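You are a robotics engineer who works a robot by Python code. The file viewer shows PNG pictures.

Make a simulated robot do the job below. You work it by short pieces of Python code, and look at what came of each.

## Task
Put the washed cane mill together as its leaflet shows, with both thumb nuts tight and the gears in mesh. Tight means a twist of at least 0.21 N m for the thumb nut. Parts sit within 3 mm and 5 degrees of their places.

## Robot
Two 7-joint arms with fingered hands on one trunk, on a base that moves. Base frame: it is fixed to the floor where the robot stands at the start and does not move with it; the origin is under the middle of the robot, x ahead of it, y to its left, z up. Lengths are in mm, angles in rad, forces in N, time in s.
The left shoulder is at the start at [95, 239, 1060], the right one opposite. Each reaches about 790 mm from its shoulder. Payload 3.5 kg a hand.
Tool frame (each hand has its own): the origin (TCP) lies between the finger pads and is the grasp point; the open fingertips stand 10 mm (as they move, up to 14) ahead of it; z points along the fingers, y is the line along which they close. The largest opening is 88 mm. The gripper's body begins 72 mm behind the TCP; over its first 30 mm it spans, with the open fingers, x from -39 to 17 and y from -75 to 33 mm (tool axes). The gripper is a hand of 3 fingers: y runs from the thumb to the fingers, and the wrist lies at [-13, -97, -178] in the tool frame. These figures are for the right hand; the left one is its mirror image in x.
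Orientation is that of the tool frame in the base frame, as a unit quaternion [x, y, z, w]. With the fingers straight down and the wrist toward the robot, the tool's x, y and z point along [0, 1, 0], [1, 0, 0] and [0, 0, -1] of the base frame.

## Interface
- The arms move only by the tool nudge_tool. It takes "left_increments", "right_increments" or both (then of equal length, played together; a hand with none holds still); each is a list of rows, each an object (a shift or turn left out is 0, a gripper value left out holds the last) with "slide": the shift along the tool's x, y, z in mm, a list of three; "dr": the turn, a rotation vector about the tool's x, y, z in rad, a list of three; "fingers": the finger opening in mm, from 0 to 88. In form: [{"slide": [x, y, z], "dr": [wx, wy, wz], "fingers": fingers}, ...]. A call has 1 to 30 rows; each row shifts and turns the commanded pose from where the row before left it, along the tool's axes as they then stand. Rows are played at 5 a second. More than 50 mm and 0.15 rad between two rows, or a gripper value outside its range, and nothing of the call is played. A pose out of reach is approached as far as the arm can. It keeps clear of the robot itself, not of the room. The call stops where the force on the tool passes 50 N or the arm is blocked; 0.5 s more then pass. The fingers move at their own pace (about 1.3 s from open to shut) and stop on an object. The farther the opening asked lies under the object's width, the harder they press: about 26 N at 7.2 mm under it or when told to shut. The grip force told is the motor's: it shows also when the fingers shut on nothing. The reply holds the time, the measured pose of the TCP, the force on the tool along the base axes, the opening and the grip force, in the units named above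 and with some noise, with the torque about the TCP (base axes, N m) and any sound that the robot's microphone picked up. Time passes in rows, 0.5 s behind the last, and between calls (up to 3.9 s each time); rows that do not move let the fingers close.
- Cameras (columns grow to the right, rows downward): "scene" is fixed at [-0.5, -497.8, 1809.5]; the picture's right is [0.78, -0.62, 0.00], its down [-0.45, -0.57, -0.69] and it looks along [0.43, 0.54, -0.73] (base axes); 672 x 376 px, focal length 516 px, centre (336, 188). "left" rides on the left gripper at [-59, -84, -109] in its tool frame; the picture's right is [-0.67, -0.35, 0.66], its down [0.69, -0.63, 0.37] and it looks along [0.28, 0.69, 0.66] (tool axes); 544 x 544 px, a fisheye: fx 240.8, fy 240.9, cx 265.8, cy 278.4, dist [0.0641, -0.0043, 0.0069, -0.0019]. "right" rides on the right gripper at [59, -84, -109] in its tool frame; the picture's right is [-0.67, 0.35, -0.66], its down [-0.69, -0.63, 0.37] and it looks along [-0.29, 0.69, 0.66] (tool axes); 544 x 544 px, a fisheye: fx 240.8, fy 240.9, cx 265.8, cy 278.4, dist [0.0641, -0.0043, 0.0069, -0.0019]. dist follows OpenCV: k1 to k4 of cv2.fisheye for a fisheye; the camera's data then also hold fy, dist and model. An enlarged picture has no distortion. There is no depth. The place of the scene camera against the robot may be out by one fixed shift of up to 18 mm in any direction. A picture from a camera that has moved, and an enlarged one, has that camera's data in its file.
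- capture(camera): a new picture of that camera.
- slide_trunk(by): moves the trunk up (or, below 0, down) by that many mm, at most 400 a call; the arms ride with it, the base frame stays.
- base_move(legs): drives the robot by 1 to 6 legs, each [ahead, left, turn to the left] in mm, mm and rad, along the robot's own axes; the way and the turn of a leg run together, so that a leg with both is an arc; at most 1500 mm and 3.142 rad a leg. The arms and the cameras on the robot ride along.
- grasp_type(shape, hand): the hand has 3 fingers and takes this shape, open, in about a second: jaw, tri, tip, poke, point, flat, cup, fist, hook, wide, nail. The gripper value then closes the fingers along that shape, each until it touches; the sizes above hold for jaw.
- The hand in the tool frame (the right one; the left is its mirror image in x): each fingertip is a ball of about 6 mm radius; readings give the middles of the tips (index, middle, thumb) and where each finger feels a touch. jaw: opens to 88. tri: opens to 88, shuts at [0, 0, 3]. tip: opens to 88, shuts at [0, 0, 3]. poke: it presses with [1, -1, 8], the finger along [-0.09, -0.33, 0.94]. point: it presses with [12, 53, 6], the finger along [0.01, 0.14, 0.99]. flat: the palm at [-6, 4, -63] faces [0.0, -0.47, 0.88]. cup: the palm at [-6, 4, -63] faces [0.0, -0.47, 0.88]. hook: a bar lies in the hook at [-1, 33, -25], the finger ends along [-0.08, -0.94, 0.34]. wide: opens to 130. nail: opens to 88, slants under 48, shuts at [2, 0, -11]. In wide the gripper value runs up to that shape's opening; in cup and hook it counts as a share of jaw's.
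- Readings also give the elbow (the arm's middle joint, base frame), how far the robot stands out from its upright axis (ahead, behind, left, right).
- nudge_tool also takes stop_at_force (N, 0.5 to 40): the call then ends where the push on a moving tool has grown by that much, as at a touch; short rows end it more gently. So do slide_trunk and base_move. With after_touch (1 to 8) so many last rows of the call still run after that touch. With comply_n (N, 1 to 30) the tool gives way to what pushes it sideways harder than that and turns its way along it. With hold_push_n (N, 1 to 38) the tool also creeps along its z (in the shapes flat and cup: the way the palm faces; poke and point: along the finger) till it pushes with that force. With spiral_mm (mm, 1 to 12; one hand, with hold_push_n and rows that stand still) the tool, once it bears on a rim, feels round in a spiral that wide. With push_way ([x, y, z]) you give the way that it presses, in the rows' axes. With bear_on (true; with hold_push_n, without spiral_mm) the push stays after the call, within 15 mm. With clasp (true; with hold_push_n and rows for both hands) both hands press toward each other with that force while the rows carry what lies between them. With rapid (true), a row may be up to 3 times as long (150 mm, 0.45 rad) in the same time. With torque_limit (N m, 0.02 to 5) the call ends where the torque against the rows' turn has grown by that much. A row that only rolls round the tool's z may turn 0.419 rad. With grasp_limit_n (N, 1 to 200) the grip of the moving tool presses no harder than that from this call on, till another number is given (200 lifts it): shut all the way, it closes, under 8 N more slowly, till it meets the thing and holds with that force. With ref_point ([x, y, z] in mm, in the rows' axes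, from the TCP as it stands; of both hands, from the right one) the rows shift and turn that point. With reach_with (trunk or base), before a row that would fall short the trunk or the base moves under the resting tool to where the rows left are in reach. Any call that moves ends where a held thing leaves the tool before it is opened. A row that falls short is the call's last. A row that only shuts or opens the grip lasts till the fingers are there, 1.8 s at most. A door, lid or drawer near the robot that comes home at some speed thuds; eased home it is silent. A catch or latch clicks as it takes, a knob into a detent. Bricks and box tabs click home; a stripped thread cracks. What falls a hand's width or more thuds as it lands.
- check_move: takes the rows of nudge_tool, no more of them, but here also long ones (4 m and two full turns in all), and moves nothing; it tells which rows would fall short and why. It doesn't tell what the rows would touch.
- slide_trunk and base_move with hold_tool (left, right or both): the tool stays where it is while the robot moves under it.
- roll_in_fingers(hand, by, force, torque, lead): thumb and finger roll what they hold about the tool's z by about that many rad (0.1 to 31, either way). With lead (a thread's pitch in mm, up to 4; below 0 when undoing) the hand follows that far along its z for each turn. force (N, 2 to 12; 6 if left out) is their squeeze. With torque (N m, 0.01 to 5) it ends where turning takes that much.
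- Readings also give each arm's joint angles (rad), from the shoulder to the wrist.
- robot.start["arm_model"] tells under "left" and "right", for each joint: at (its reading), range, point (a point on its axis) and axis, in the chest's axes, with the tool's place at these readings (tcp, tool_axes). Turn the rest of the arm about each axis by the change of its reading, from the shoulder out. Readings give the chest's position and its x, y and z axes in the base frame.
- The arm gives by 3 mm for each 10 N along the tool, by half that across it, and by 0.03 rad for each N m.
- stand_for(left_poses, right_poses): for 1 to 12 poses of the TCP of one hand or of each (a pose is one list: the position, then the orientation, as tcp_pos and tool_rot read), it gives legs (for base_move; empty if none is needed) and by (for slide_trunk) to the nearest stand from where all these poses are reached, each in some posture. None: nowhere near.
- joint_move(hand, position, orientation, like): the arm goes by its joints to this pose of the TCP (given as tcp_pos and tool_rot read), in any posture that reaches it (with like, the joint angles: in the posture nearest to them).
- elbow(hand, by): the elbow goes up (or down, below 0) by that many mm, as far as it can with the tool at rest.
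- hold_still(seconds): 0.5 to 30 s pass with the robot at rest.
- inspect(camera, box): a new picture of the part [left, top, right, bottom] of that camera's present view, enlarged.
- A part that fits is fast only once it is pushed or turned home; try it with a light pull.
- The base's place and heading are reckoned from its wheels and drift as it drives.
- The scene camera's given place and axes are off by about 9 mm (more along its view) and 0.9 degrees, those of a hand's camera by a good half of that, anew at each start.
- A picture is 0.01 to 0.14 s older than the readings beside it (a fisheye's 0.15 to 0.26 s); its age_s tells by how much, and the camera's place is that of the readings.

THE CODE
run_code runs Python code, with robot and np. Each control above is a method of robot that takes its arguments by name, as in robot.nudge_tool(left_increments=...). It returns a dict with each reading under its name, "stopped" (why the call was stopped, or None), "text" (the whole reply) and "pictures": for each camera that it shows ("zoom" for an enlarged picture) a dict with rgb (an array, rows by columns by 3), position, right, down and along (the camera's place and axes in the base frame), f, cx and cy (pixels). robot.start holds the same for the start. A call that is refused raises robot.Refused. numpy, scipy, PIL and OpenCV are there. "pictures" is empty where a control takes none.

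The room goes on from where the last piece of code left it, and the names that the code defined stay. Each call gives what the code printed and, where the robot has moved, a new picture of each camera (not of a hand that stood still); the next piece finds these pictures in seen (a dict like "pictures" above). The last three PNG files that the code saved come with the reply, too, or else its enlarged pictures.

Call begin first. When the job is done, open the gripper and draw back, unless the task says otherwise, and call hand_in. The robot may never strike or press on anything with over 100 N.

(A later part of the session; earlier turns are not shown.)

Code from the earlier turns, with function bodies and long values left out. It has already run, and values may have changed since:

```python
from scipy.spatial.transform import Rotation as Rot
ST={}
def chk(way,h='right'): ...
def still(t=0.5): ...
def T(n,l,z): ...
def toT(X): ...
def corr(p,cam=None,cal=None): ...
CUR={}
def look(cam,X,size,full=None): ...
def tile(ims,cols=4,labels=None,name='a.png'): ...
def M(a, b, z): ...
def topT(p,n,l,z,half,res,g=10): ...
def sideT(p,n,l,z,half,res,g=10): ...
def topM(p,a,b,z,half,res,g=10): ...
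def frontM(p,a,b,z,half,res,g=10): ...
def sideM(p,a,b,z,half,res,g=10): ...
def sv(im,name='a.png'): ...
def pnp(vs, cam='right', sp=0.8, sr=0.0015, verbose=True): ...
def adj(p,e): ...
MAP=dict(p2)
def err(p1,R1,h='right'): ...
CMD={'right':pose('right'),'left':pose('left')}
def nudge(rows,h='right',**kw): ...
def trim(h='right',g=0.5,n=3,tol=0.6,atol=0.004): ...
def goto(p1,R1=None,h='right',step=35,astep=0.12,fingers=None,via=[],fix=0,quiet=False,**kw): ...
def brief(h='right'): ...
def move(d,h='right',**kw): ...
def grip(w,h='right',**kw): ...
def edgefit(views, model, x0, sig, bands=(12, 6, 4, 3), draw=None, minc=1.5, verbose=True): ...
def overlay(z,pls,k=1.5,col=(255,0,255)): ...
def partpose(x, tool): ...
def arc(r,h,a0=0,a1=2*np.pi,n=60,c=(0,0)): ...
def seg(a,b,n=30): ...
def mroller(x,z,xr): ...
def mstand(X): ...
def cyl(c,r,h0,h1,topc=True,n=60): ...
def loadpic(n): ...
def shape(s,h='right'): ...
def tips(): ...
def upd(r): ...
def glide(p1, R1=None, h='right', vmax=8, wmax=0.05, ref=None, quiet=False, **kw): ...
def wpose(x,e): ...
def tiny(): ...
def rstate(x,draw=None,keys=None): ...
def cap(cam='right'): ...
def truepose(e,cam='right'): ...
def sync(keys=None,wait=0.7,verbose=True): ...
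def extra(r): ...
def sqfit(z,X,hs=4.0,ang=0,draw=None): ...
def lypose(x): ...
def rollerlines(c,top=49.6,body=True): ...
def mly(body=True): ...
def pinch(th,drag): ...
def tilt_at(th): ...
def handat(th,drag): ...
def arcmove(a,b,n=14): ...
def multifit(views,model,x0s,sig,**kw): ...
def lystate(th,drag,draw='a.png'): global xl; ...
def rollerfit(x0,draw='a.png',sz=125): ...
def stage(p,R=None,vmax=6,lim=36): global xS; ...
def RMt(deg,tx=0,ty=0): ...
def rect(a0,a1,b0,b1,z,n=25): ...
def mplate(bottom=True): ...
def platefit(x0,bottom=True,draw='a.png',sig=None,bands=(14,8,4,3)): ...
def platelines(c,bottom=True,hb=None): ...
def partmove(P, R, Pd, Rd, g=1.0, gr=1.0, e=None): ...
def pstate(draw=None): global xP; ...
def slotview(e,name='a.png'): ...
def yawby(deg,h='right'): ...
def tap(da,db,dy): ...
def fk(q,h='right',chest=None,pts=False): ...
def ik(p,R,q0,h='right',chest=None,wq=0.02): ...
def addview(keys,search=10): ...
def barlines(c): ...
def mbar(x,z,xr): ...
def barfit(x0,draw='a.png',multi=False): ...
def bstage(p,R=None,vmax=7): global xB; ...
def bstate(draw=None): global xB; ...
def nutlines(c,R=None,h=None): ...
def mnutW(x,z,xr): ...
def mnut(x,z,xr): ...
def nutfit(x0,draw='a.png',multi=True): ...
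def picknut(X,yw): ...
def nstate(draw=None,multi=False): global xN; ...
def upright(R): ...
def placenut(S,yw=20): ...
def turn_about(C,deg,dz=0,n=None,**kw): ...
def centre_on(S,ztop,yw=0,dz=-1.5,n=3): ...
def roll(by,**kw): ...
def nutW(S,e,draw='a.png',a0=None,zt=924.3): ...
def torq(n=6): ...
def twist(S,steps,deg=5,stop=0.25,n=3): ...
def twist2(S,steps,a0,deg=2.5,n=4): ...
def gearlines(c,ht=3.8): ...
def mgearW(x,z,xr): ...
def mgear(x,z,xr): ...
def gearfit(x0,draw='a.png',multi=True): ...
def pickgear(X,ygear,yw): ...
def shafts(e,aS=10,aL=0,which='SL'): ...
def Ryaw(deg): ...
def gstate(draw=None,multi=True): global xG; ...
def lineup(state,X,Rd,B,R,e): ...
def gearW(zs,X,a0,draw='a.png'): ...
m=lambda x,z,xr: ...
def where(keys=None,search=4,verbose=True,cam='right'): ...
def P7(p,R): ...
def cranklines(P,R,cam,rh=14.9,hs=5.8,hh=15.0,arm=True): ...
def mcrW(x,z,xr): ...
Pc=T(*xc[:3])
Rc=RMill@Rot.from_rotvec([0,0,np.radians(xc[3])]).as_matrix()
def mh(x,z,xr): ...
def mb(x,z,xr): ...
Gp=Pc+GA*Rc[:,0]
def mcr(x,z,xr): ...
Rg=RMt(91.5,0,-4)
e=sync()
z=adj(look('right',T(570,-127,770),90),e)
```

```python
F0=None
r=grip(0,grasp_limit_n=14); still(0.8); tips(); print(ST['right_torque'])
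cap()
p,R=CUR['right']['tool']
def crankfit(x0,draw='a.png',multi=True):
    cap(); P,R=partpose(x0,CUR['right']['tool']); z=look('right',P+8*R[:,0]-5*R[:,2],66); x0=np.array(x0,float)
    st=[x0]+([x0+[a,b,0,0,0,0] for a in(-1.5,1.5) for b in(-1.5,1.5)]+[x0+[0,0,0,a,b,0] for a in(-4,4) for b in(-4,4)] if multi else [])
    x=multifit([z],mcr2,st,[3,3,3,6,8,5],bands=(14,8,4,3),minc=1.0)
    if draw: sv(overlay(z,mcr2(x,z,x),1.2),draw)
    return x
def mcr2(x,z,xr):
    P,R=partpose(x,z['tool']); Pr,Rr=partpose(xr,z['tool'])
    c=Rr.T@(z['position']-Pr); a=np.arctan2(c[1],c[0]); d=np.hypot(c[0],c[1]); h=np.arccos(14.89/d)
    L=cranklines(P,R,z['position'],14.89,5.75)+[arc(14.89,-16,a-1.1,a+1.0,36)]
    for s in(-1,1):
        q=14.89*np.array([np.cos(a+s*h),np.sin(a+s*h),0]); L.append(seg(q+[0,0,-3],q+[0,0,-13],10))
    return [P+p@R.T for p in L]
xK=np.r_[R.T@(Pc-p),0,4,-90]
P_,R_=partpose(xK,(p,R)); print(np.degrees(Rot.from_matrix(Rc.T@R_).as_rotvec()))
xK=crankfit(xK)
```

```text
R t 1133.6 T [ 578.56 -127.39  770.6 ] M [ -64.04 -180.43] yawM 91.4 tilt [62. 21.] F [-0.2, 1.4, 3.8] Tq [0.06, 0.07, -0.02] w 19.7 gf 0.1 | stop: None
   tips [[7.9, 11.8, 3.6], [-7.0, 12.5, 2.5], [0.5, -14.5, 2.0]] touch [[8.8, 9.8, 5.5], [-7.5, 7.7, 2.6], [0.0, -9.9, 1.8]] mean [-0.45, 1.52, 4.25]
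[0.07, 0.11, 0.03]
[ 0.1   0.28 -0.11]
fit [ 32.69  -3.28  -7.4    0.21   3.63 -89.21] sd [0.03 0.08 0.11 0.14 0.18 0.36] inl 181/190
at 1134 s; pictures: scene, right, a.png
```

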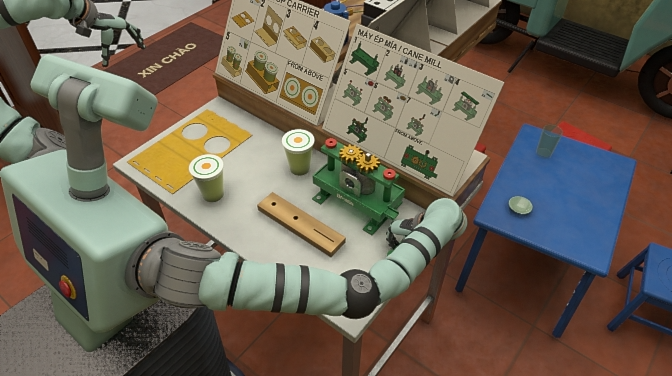

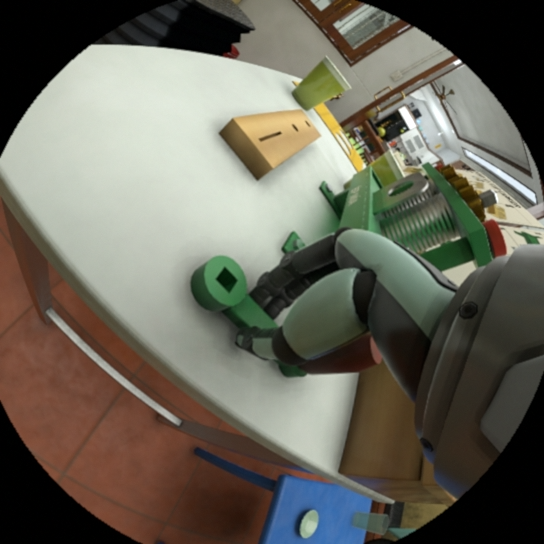

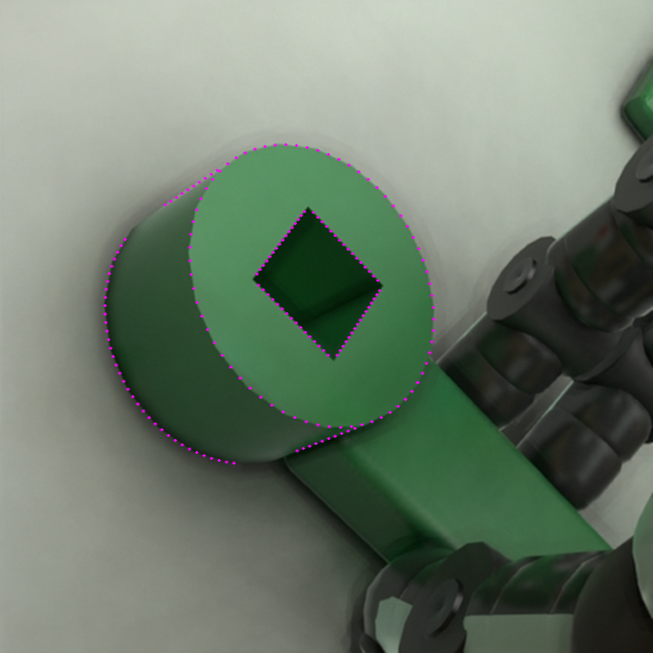

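```python
MAP.pop('crank',None)
brief()
r=move([0,0,7],step=0.7); still(1.5); tips(); print(ST['right_torque'], ST['right_grip_width'], ST['right_finger_force'])
xK=crankfit(xK)
still(2.0); tips(); xK=crankfit(xK,None,False)
torq(8)
```

```text
R t 1134.4 T [ 578.67 -127.83  770.5 ] M [ -63.95 -180.86] yawM 91.3 tilt [62. 21.] F [-0.1, 1.1, 3.4] Tq [0.07, 0.11, 0.03] w 14.8 gf 13.6 | stop: None
R t 1136.7 T [ 579.97 -129.77  775.5 ] M [ -62.69 -182.83] yawM 91.4 tilt [62. 17.] F [0.6, -0.2, -1.4] Tq [0.0, 0.07, -0.02] w 13.9 gf 13.6 | stop: None
   tips [[7.9, 11.8, 3.6], [-7.0, 12.5, 2.5], [0.5, -14.5, 2.0]] touch [[7.0, 8.6, 2.7], [-6.8, 7.4, 3.0], [0.2, -9.4, 1.3]] mean [-0.23, -0.07, -1.8]
[-0.02, 0.06, -0.01] 13.9 14.2
fit [ 31.82  -2.41  -9.98   0.25   7.95 -89.96] sd [0.03 0.09 0.12 0.15 0.18 0.37] inl 182/190
   tips [[8.4, 12.3, 4.3], [-8.3, 11.9, 2.7], [0.5, -14.5, 2.0]] touch [[7.6, 8.1, 5.0], [-7.3, 8.1, 2.6], [-0.1, -9.8, 1.8]] mean [-0.11, -0.06, -1.51]
fit [ 31.68  -1.96  -9.48   1.14   7.62 -90.21] sd [0.03 0.09 0.11 0.15 0.19 0.38] inl 182/190
at 1144 s; pictures: scene, right, a.png
```

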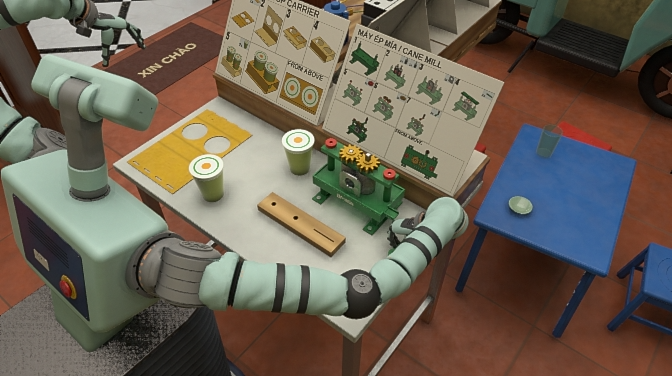

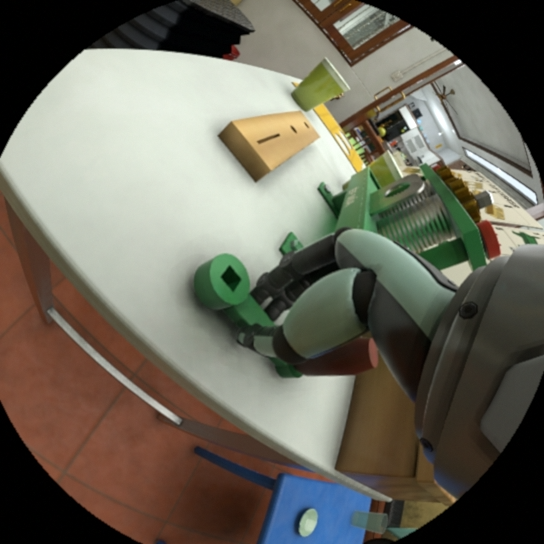

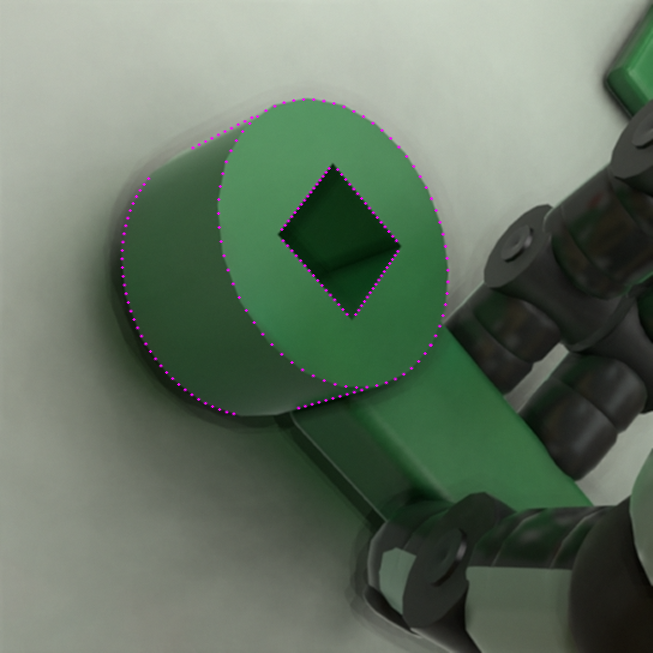

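```python
r=move([0,0,5],step=0.7); still(1.0); tips()
xK=crankfit(xK)
print(torq(8))
xK=crankfit(xK,None,False)
```

```text
R t 1146.1 T [ 578.9 -128.6  780.8] M [ -63.73 -181.64] yawM 91.4 tilt [61. 14.] F [-0.1, -0.6, -1.5] Tq [-0.01, 0.06, 0.01] w 12.4 gf 14.4 | stop: None
   tips [[6.9, 12.6, 3.8], [-8.3, 11.9, 2.7], [-0.9, -13.0, 2.0]] touch [[6.9, 8.0, 2.7], [-7.8, 7.8, 3.1], [-1.3, -10.1, 2.3]] mean [-0.29, 0.26, -1.68]
fit [ 30.56  -2.64 -11.14   1.51  10.51 -89.15] sd [0.03 0.08 0.11 0.15 0.17 0.4 ] inl 189/190
(array([0.  , 0.04, 0.01]), array([-0.05, -0.09, -1.76]), np.float64(0.004592793267718459))
fit [ 31.04  -2.05 -12.     1.18  11.34 -90.46] sd [0.03 0.08 0.11 0.14 0.16 0.39] inl 188/190
at 1151 s; pictures: scene, right, a.png
```

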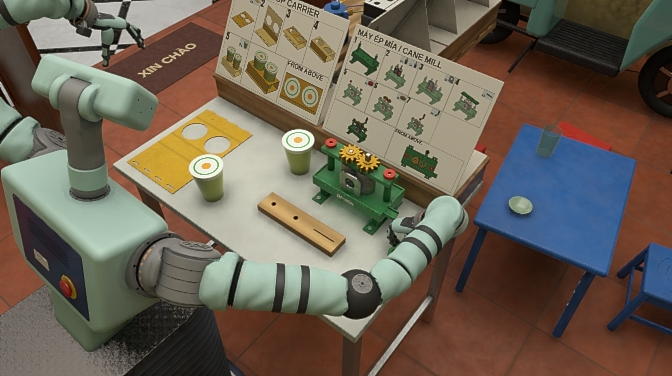

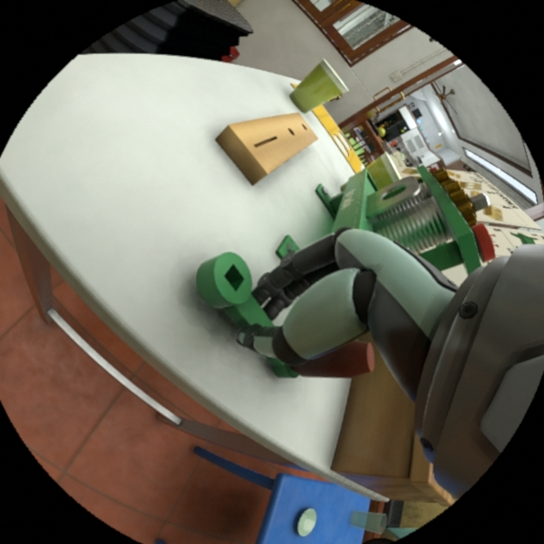

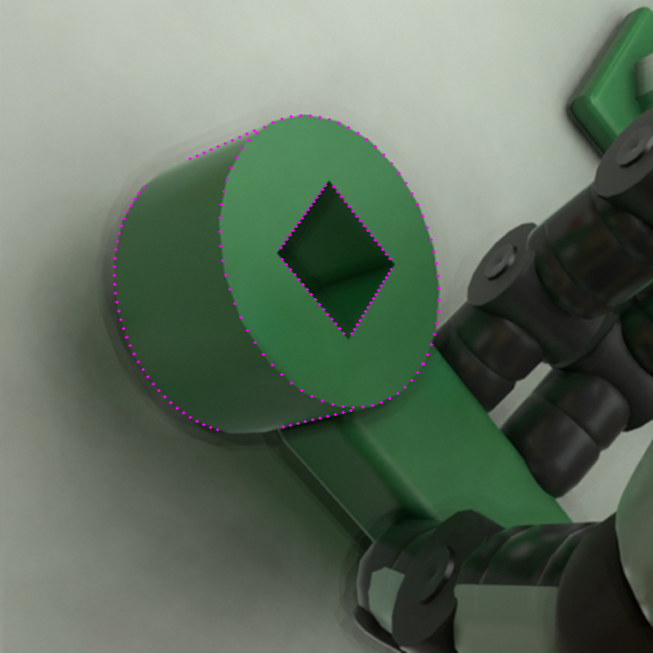

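```python
r=glide(CMD['right'][0]+T(-25,2,1)-T(0,0,0),vmax=4)
r=move([0,0,-13],step=1.0,stop_at_force=4.5); still(0.5); tips()
xK=crankfit(xK)
```

```text
R t 1153.4 T [ 554.66 -126.95  781.6 ] M [ -87.93 -179.43] yawM 91.3 tilt [61. 14.] F [-1.2, 0.4, -2.8] Tq [-0.03, 0.06, -0.03] w 13.2 gf 14.2 | stop: None
   > stopped in row 13 (right hand): the force on the tool changed by as much as was asked; the commanded pose now lies on the row's line, as far along as the tool got
R t 1156.8 T [ 554.35 -126.06  771.2 ] M [ -88.22 -178.53] yawM 91.3 tilt [62. 17.] F [-0.7, 0.9, -1.1] Tq [-0.02, -0.02, -0.04] w 13.3 gf 13.8 | stop: stopped in row 13 (right hand): the force on the tool changed by as much as was asked; the commanded pose now lies on the row's line, as far along as the tool got
   tips [[7.9, 12.4, 2.9], [-8.7, 11.1, 1.3], [-1.0, -14.0, 2.7]] touch [[8.6, 8.1, 2.6], [-8.4, 7.8, 1.5], [-0.5, -10.2, 1.5]] mean [0.16, 0.34, 0.11]
fit [ 32.1   -1.99  -7.37  -0.07   3.65 -90.68] sd [0.03 0.09 0.11 0.15 0.19 0.39] inl 181/190
at 1157 s; pictures: scene, right, a.png
```

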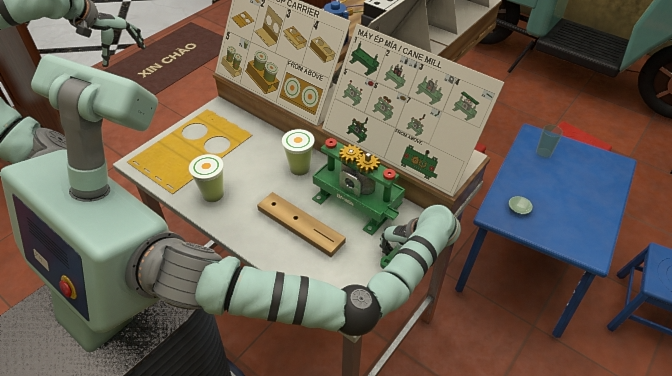

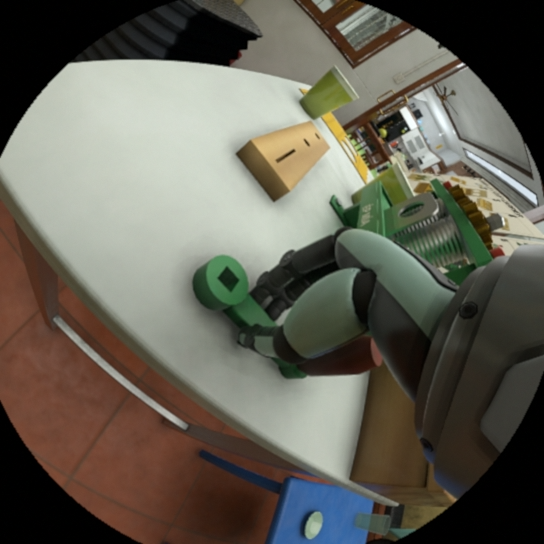

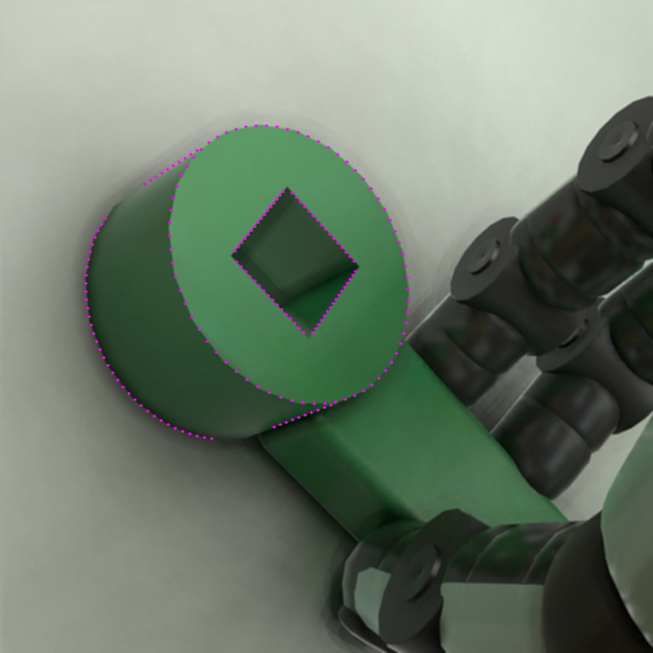

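```python
grip(30); move([0,0,2.5],step=1.2)
r=move(16.5*Rc[:,0]-1.0*Rc[:,1],step=2,stop_at_force=2.5)
still(0.6); xK=crankfit(np.array(xK)+[16.5,1,2,0,0,0])
tips()
```

```text
R t 1158.6 T [ 554.23 -126.13  771.5 ] M [ -88.34 -178.6 ] yawM 91.3 tilt [60. 16.] F [0.4, 0.1, 0.0] Tq [-0.02, 0.0, 0.02] w 29.2 gf 0.2 | stop: None
R t 1159.5 T [ 552.96 -125.84  772.2 ] M [ -89.6  -178.28] yawM 91.3 tilt [62. 17.] F [0.4, -0.2, 0.1] Tq [0.04, 0.0, -0.02] w 29.3 gf 0.0 | stop: None
R t 1161.8 T [ 568.58 -127.98  773.1 ] M [ -74.04 -180.78] yawM 91.3 tilt [62. 17.] F [-1.1, -0.9, 0.8] Tq [-0.01, -0.01, 0.01] w 29.3 gf 0.0 | stop: None
fit [ 48.24  -0.54  -5.79  -0.03   3.59 -90.61] sd [0.02 0.09 0.12 0.15 0.21 0.36] inl 169/190
   tips [[7.9, 20.3, 3.6], [-7.6, 20.9, 2.8], [-0.9, -22.8, 3.0]] touch None mean [-0.28, -0.24, 0.22]
at 1162 s; pictures: scene, right, a.png
```

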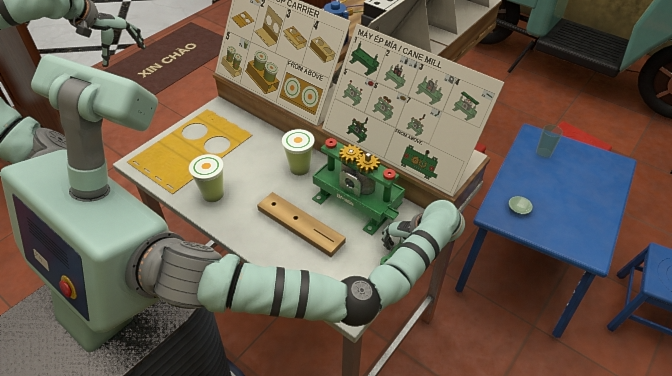

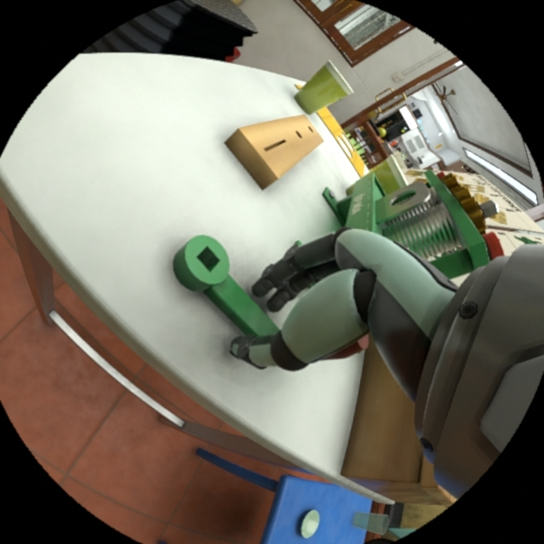

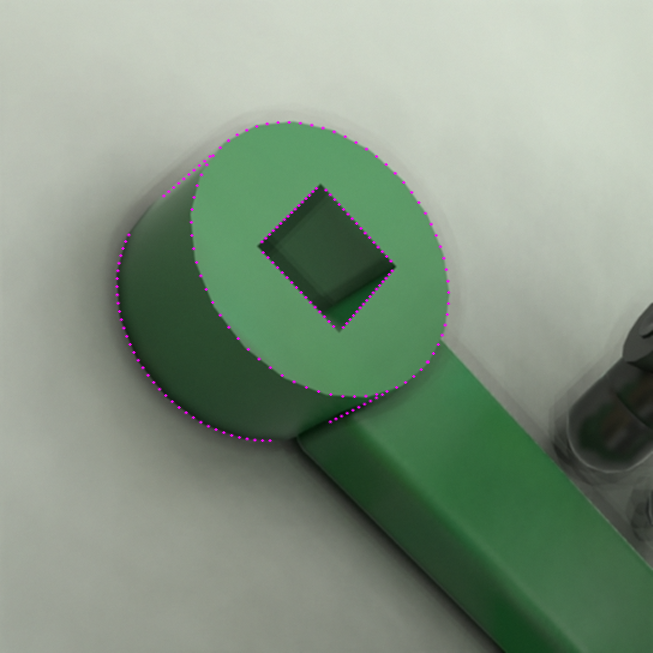

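```python
cap('left'); cap('scene')
pl=CUR['left']; print(toT(pl['position']))
zl=corr(robot.inspect(camera='left',box=[380,250,544,500])['pictures']['zoom'],'left')
zr=corr(robot.inspect(camera='right',box=[20,0,300,130])['pictures']['zoom'],'right')
zs=robot.inspect(camera='scene',box=[100,170,400,376])['pictures']['zoom']
sv(zl['rgb'],'a.png'); sv(zr['rgb'],'b.png'); sv(zs['rgb'],'c.png')
print(robot.start['text'][:2500])
```

```text
[ 297.05  498.7  1250.1 ]
time_s: 0.0
left_tcp_pos: [382.4, 288.5, 1160.6]
left_tool_rot: [0.707, 0.708, -0.001, 0.001]
left_ft_force: [0.0, 0.5, -0.2]
left_torque: [-0.01, -0.01, -0.02]
left_grip_width: 87.7
left_finger_force: 0.1
left_shape: jaw
left_fingertips: [[-4.5, 49.0, 2.0], [9.2, 50.0, 2.8], [0.3, -49.5, 0.6]]
left_joint angles: [0.693, 2.108, 0.38, 2.1, 2.553, -1.782, 1.386]
left_elbow: [104.2, 491.1, 1222.4]
right_tcp_pos: [404.5, -27.0, 1059.5]
right_tool_rot: [0.707, 0.707, -0.001, -0.001]
right_ft_force: [0.4, 0.3, -0.2]
right_torque: [-0.03, 0.05, -0.02]
right_grip_width: 87.5
right_finger_force: 0.1
right_shape: jaw
right_fingertips: [[5.4, 49.1, 2.1], [-8.7, 50.1, 3.1], [0.2, -50.5, 1.5]]
right_joint angles: [2.335, 0.941, -1.321, 2.211, -2.194, 1.929, -1.974]
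right_elbow: [330.0, -326.5, 1259.2]
trunk travel left (down, up): [-150.0, 305.0]
robot x, y, heading: [-2.3, -2.4, 0.001]
stands out: [468.0, 234.0, 570.0, 381.0]
chest position: [45.3, 1.8, 1066.9]
chest axes: [[0.9696, -0.0002, -0.2447], [0.0, 1.0, -0.001], [0.2447, 0.001, 0.9696]]
at 1162 s; pictures: a.png, b.png, c.png
```

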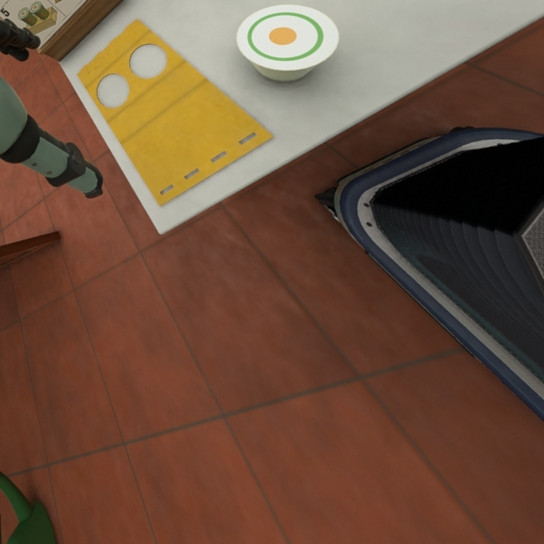

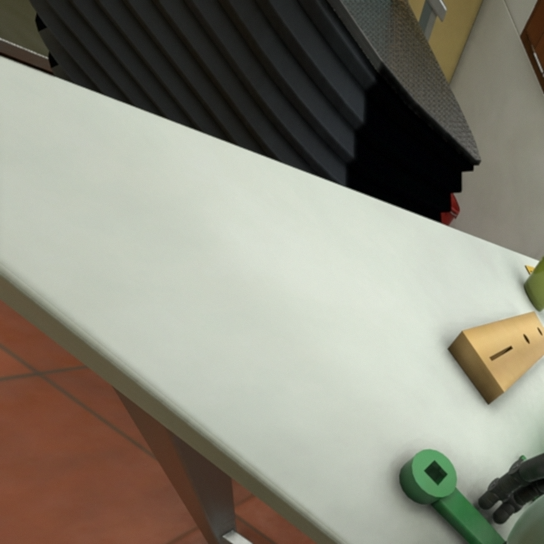

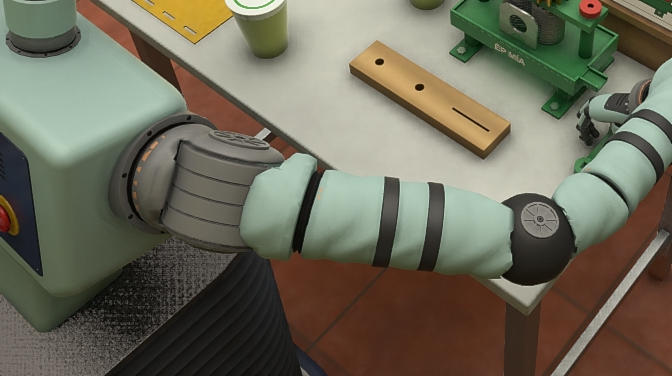

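```python
tile([topT(pl,280,300,z,(330,200),1.2,50) for z in (760,400,200)],1,name='a.png')
```

```text
at 1162 s; pictures: a.png
```

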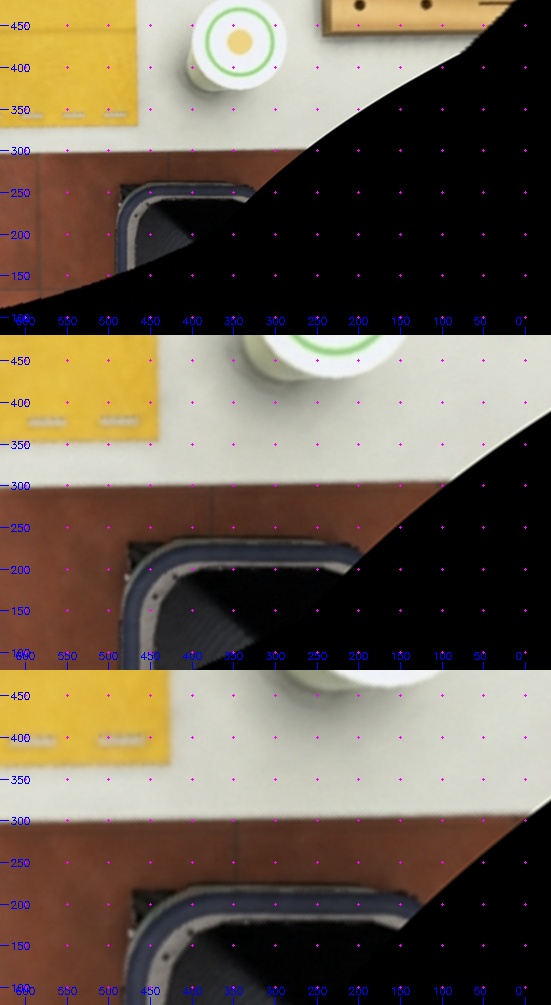

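```python
Gsave=(CMD['right'][0].copy(),CMD['right'][1].copy())
move([0,0,75],step=8,stop_at_force=4)
r=upd(robot.base_move(legs=[[40,0,0]],hold_tool='right')); print(r['stopped'],r['robot x, y, heading'] if 'robot x, y, heading' in r else ''); brief()
print(toT(CMD['right'][0]))
e=sync(); print(e)
r=chk([(Gsave[0],Gsave[1]),(Gsave[0]+[0,0,90],Gsave[1]),(T(600,-125,965),RMt(90,0,-4)),(M(48,-26,970),RMt(90,0,-4)),(M(48,-26,938),RMt(90,0,-4))])
q0=np.array(ST['right_joint angles']); print(q0)
for nm,p in (('pick',Gsave[0]),('up',T(600,-125,965)),('over',M(48,-26,970)),('seat',M(48,-26,938))):
    q,er,mg=ik(p,RMt(90,0,-4),q0); _,_,P=fk(q,pts=True)
    print(nm,np.round(q,2),'err %.1f margin %.2f'%(er,mg),'sh-wr %.0f'%np.linalg.norm(P[5]-P[1]))
```

```text
R t 1165.8 T [ 571.28 -126.96  848.  ] M [ -71.32 -179.82] yawM 91.3 tilt [62. 17.] F [0.7, -0.2, -0.9] Tq [0.02, -0.01, 0.01] w 29.3 gf 0.1 | stop: None
None [-23.9, 268.9, 0.232]
R t 1167.7 T [ 570.37 -126.44  848.2 ] M [ -72.21 -179.29] yawM 91.3 tilt [60. 16.] F [-0.8, -1.0, 0.2] Tq [0.02, -0.01, 0.01] w 29.3 gf 0.1 | stop: None
[ 570.88 -126.25  848.7 ]
  sync n=2 T [ 568.84 -125.45  848.52] true-cmd [-2.04  0.81 -0.18] [-0.98 -0.91  1.73]
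[-0.75 -0.28 -0.43 -0.    0.    0.  ]
every row is in reach
right fingertips at the last pose, as now bent (base frame): [[650.0, 202.0, 933.0], [666.0, 206.0, 935.0], [669.0, 162.0, 934.0]]
[ 0.99  1.41 -0.61  1.34  2.68 -1.8  -0.94]
pick [ 0.74  1.05 -0.12  1.28  2.36 -2.04 -0.82] err 0.0 margin 0.50 sh-wr 506
up [ 1.26  1.27 -0.41  1.12  2.79 -2.32 -0.49] err 0.0 margin 0.07 sh-wr 528
over [ 1.54  0.83 -0.42  0.89  2.41 -2.26 -0.39] err 0.0 margin 0.45 sh-wr 555
seat [ 1.47  0.81 -0.39  0.93  2.35 -2.2  -0.44] err 0.0 margin 0.51 sh-wr 550
at 1168 s; pictures: scene, right, left, 3262_zoom.png, 3263_zoom.png, 3264_zoom.png
```

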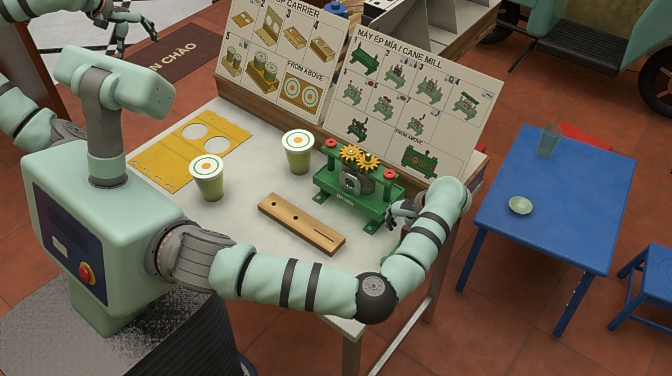

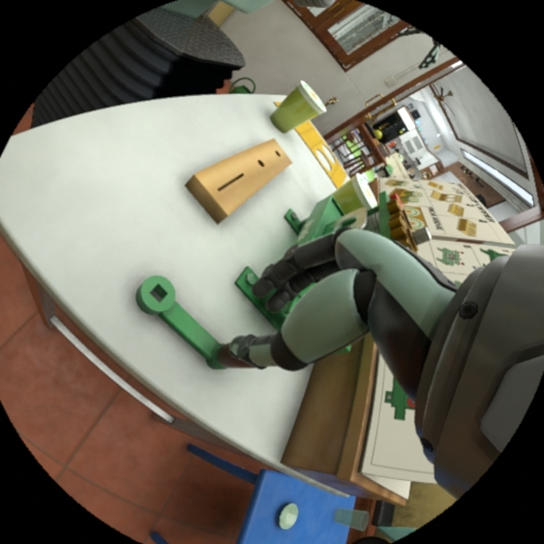

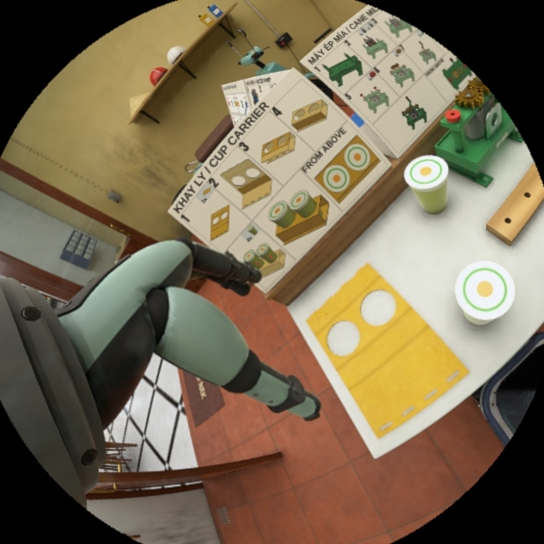

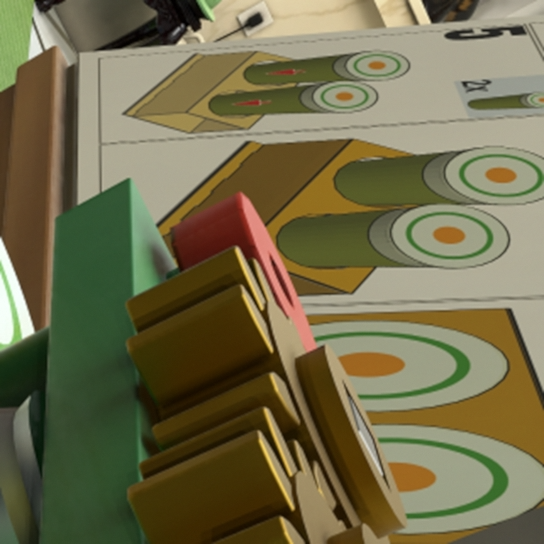

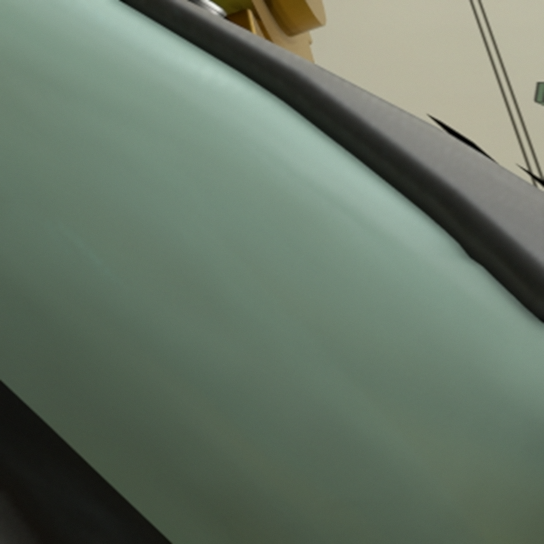

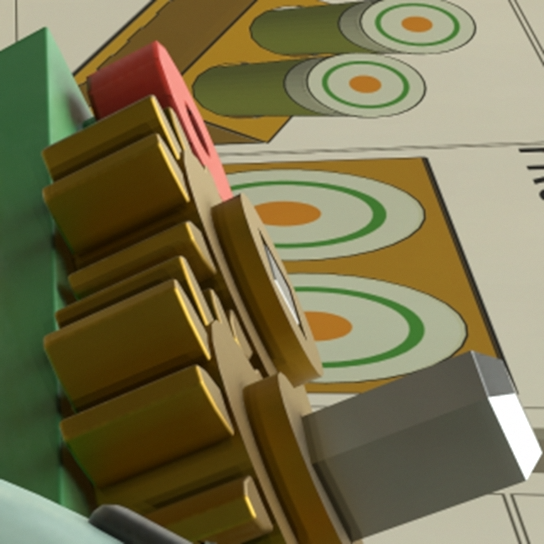

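```python
Rg=RMt(91,0,-3)
r=goto(np.r_[Gsave[0][:2]-2*Rc[:2,0],790],Rg,step=4,stop_at_force=2.5)
still(0.7); xK=crankfit([46,0,12,0,3,-90]); print(xK)
```

```text
R t 1171.8 T [ 573.08 -124.91  789.7 ] M [ -69.47 -177.81] yawM 91.0 tilt [46. 16.] F [-0.2, 0.1, 0.0] Tq [-0.02, -0.02, 0.02] w 29.3 gf 0.1 | stop: None
fit [ 50.17  -1.57  10.63  -0.21  -1.47 -92.45] sd [0.05 0.15 0.23 0.23 0.4  0.65] inl 92/190
[ 50.17  -1.57  10.63  -0.21  -1.47 -92.45]
at 1172 s; pictures: scene, right, a.png
```

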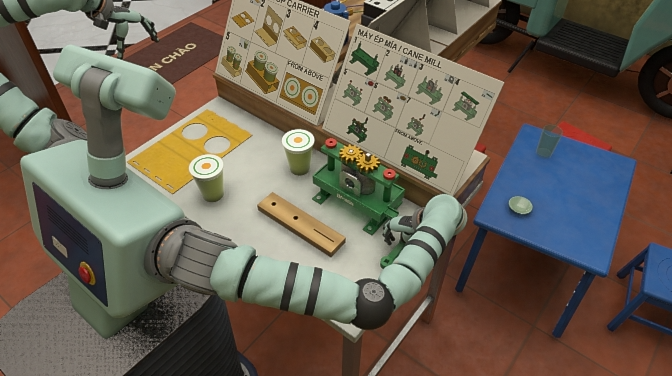

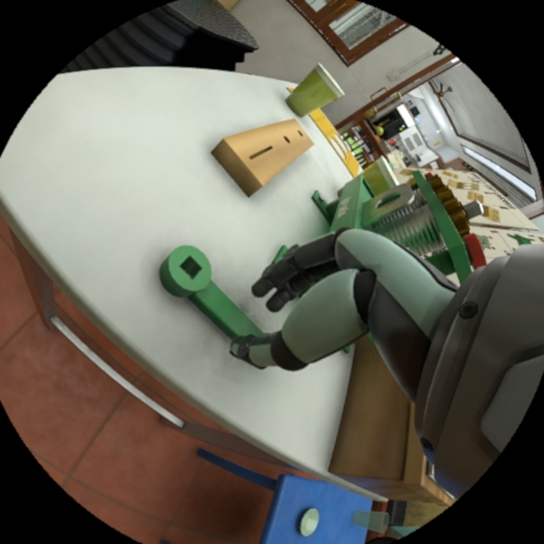

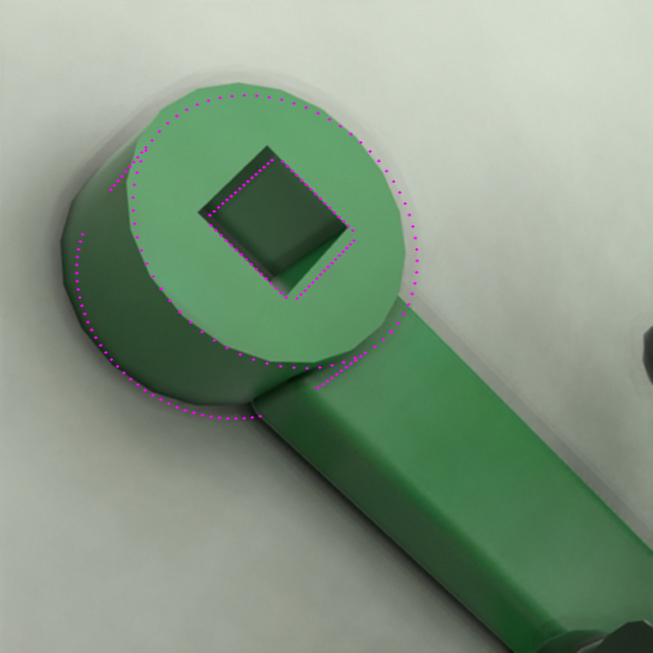

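```python
xK=crankfit([51.5,-1.5,11,0,2.6,-90]); 
P_,R_=partpose(xK,CUR['right']['tool']); pt,Rt=CUR['right']['tool']
d=Rt@np.array([xK[0]-49.5,xK[1]+1.0,0]); d[2]=0; print(d)
glide(CMD['right'][0]+d+[0,0,-10],vmax=2); still(0.7)
xK=crankfit([49.5,-1,xK[2]-10,0,2.6,-90])
```

```text
fit [ 51.29  -1.71  10.4    0.18   2.66 -90.15] sd [0.02 0.09 0.14 0.16 0.22 0.37] inl 172/190
[-1.54 -1.15  0.  ]
R t 1174.4 T [ 569.5  -126.65  780.7 ] M [ -73.09 -179.48] yawM 90.8 tilt [47. 14.] F [1.0, -0.4, -0.6] Tq [0.01, 0.0, 0.01] w 29.3 gf 0.0 | stop: None
fit [ 47.92   0.2    0.69   0.14   2.75 -90.21] sd [0.02 0.09 0.12 0.15 0.21 0.36] inl 170/190
at 1175 s; pictures: scene, right, a.png
```

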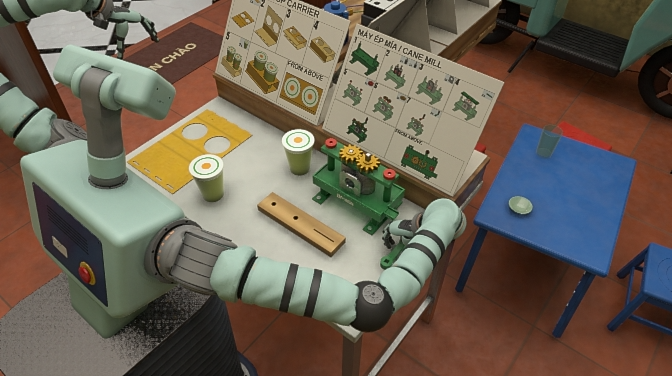

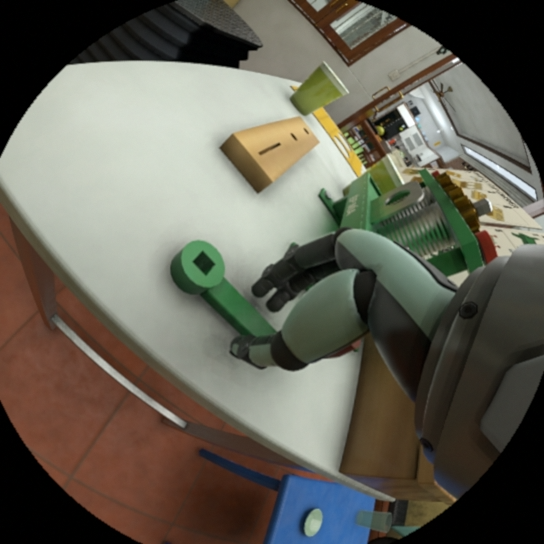

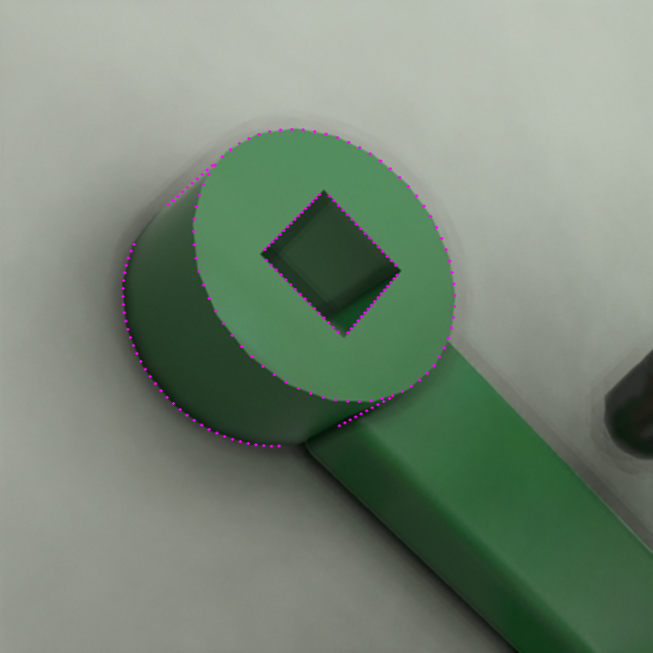

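```python
r=move(1.5*Rc[:,0]+0.8*Rc[:,1]+[0,0,-13],step=1.0,stop_at_force=2.5)
r=move([0,0,-1.2],step=0.6); still(0.5); tips()
r=grip(0,grasp_limit_n=20); still(1.2); tips(); brief()
xK=crankfit([49,-2,-8,0,2.7,-90],None)
r=move([0,0,12],step=1.0); still(1.0); tips()
xK=crankfit(xK); print(torq(6)); xK=crankfit(xK,None,False)
```

```text
> stopped in row 11 (right hand): the force on the tool changed by as much as was asked; the commanded pose now lies on the row's line, as far along as the tool got
R t 1177.8 T [ 571.04 -126.18  771.2 ] M [ -71.53 -179.04] yawM 90.9 tilt [48. 18.] F [0.0, -0.2, -0.3] Tq [-0.02, 0.02, 0.01] w 29.6 gf 0.0 | stop: stopped in row 11 (right hand): the force on the tool changed by as much as was asked; the commanded pose now lies on the row's line, as far along as the tool got
R t 1178.8 T [ 570.67 -126.    770.9 ] M [ -71.89 -178.85] yawM 90.8 tilt [46. 16.] F [-0.7, 0.1, 4.2] Tq [-0.02, 0.03, 0.06] w 30.0 gf 0.1 | stop: None
   tips [[7.2, 21.4, 3.2], [-7.6, 20.9, 2.8], [-0.9, -22.8, 3.0]] touch [[10.3, 21.1, 9.9], None, [3.5, -24.8, 10.2]] mean [-0.59, -0.91, 4.17]
R t 1180.0 T [ 569.52 -125.22  770.9 ] M [ -73.03 -178.05] yawM 90.9 tilt [46. 18.] F [-0.2, 0.1, 4.0] Tq [0.06, 0.04, -0.03] w 16.8 gf 0.0 | stop: None
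   tips [[6.0, 11.7, 2.8], [-8.4, 11.1, 3.1], [-0.2, -13.2, 1.3]] touch [[6.1, 9.8, 4.8], [-8.0, 8.7, 2.9], [-0.1, -8.5, 2.2]] mean [-0.73, 0.54, 3.66]
R t 1181.2 T [ 569.56 -126.36  770.2 ] M [ -73.01 -179.19] yawM 90.8 tilt [46. 16.] F [-2.2, -0.3, 3.5] Tq [0.05, 0.09, 0.08] w 12.9 gf 19.8 | stop: None
fit [ 48.48  -0.9   -8.09   0.34   2.56 -91.01] sd [0.02 0.09 0.11 0.15 0.21 0.35] inl 173/190
R t 1183.6 T [ 570.94 -127.08  780.3 ] M [ -71.66 -179.94] yawM 90.8 tilt [47. 14.] F [1.0, 0.1, -1.7] Tq [0.02, 0.0, -0.03] w 11.0 gf 20.2 | stop: None
   tips [[7.3, 11.4, 4.6], [-8.4, 11.1, 3.1], [-0.1, -12.9, 2.2]] touch [[7.4, 8.3, 4.1], [-8.0, 8.4, 3.2], [0.4, -8.9, 3.7]] mean [0.15, 0.21, -2.25]
fit [ 48.52  -3.42  -8.61   0.52   3.96 -88.26] sd [0.02 0.09 0.11 0.14 0.19 0.36] inl 179/190
(array([0.01, 0.01, 0.  ]), array([-0.05, -0.  , -1.98]), np.float64(0.005773502691896258))
fit [ 49.25  -4.07 -11.14  -5.01   5.33 -89.86] sd [0.05 0.15 0.17 0.63 0.38 0.78] inl 90/190
at 1188 s; pictures: scene, right, a.png
```

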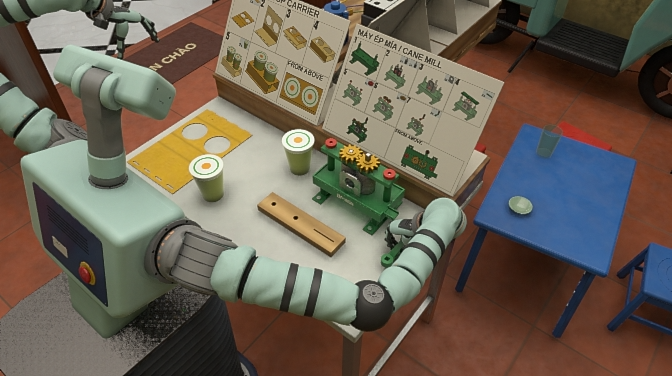

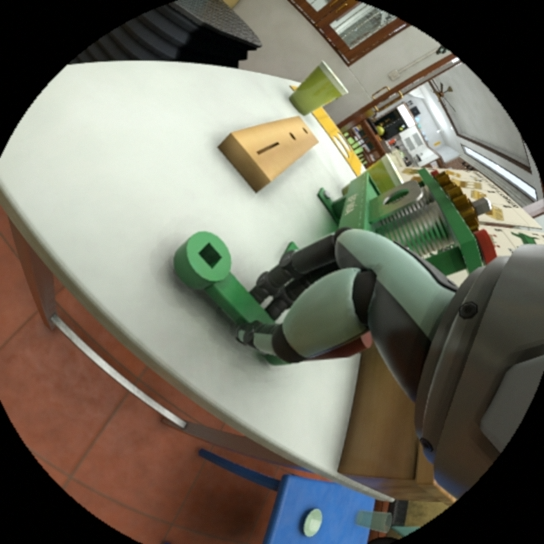

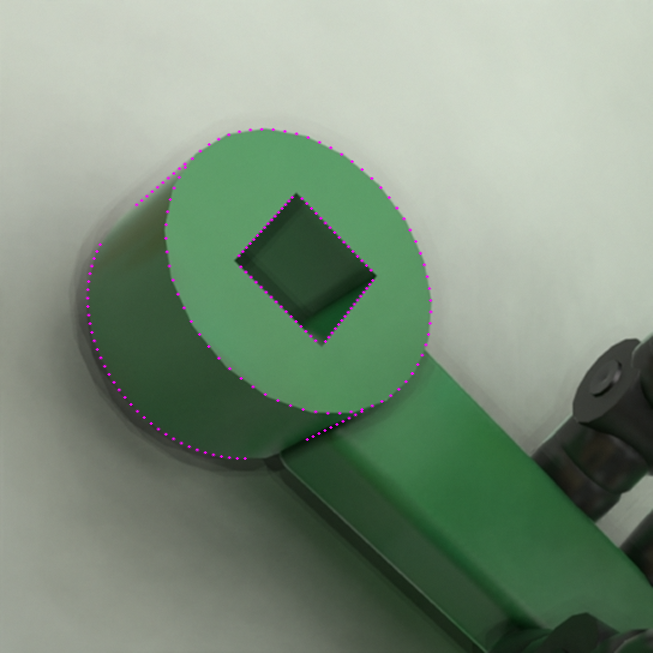

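```python
xK=crankfit([48.5,-3.4,-8.6,0.5,4,-88.3]); tips()
still(3); xK=crankfit(xK); tips(); brief()
```

```text
fit [ 49.03  -0.74  -9.24   0.95   4.22 -90.93] sd [0.02 0.1  0.13 0.16 0.21 0.35] inl 177/190
   tips [[7.5, 12.3, 3.6], [-8.4, 11.1, 3.1], [1.1, -13.2, 1.3]] touch [[7.6, 9.2, 2.5], [-6.7, 8.9, 2.5], [1.3, -8.2, 1.6]] mean [0.22, -0.52, -1.7]
fit [ 48.74  -1.67  -9.32   0.98   4.2  -89.98] sd [0.02 0.09 0.11 0.15 0.2  0.35] inl 177/190
   tips [[7.5, 12.3, 3.6], [-8.4, 11.1, 3.1], [-0.2, -13.0, 1.6]] touch [[7.6, 9.7, 2.5], [-7.9, 7.9, 3.8], [0.3, -8.4, 1.9]] mean [0.03, 0.0, -1.9]
R t 1190.7 T [ 570.96 -126.99  780.1 ] M [ -71.63 -179.84] yawM 90.8 tilt [46. 16.] F [0.9, 0.2, -1.6] Tq [-0.02, 0.05, 0.02] w 11.8 gf 20.0 | stop: None
at 1191 s; pictures: scene, a.png
```

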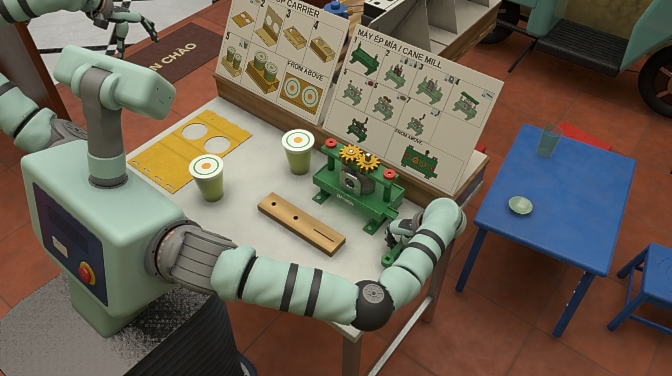

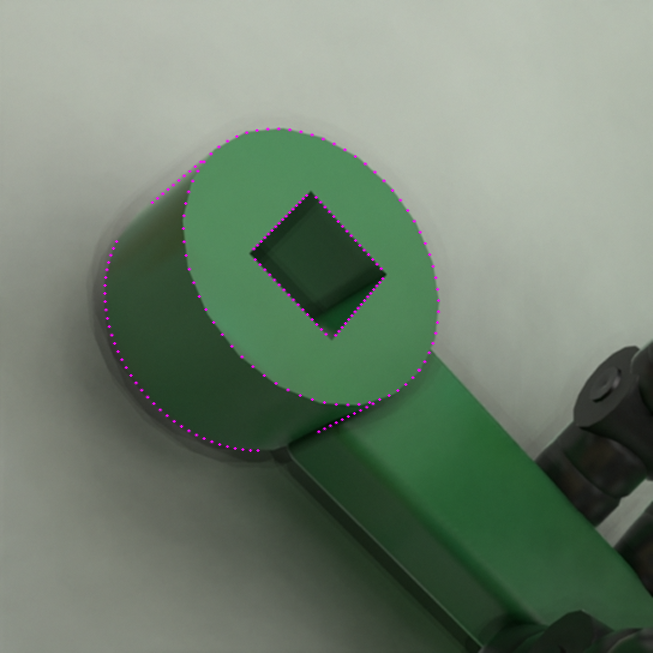

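```python
for i in range(5):
    still(0.5); xK=crankfit(xK,None,True)
tiny()
```

```text
fit [ 48.71  -1.73  -9.4    1.     4.25 -89.98] sd [0.02 0.09 0.12 0.15 0.2  0.35] inl 176/190
fit [ 48.71  -1.71  -9.38   0.92   4.33 -89.88] sd [0.02 0.09 0.12 0.15 0.2  0.38] inl 175/190
fit [ 48.72  -1.72  -9.39   0.94   4.31 -89.92] sd [0.02 0.09 0.12 0.15 0.2  0.36] inl 176/190
fit [ 48.72  -1.76  -9.44   0.98   4.28 -89.91] sd [0.02 0.1  0.13 0.16 0.21 0.37] inl 174/190
fit [ 48.71  -1.72  -9.39   0.95   4.29 -89.93] sd [0.02 0.09 0.12 0.15 0.2  0.37] inl 176/190
at 1193 s; pictures: scene, a.png
```

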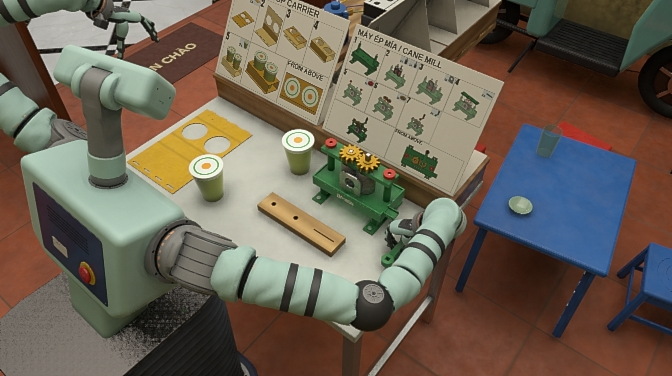

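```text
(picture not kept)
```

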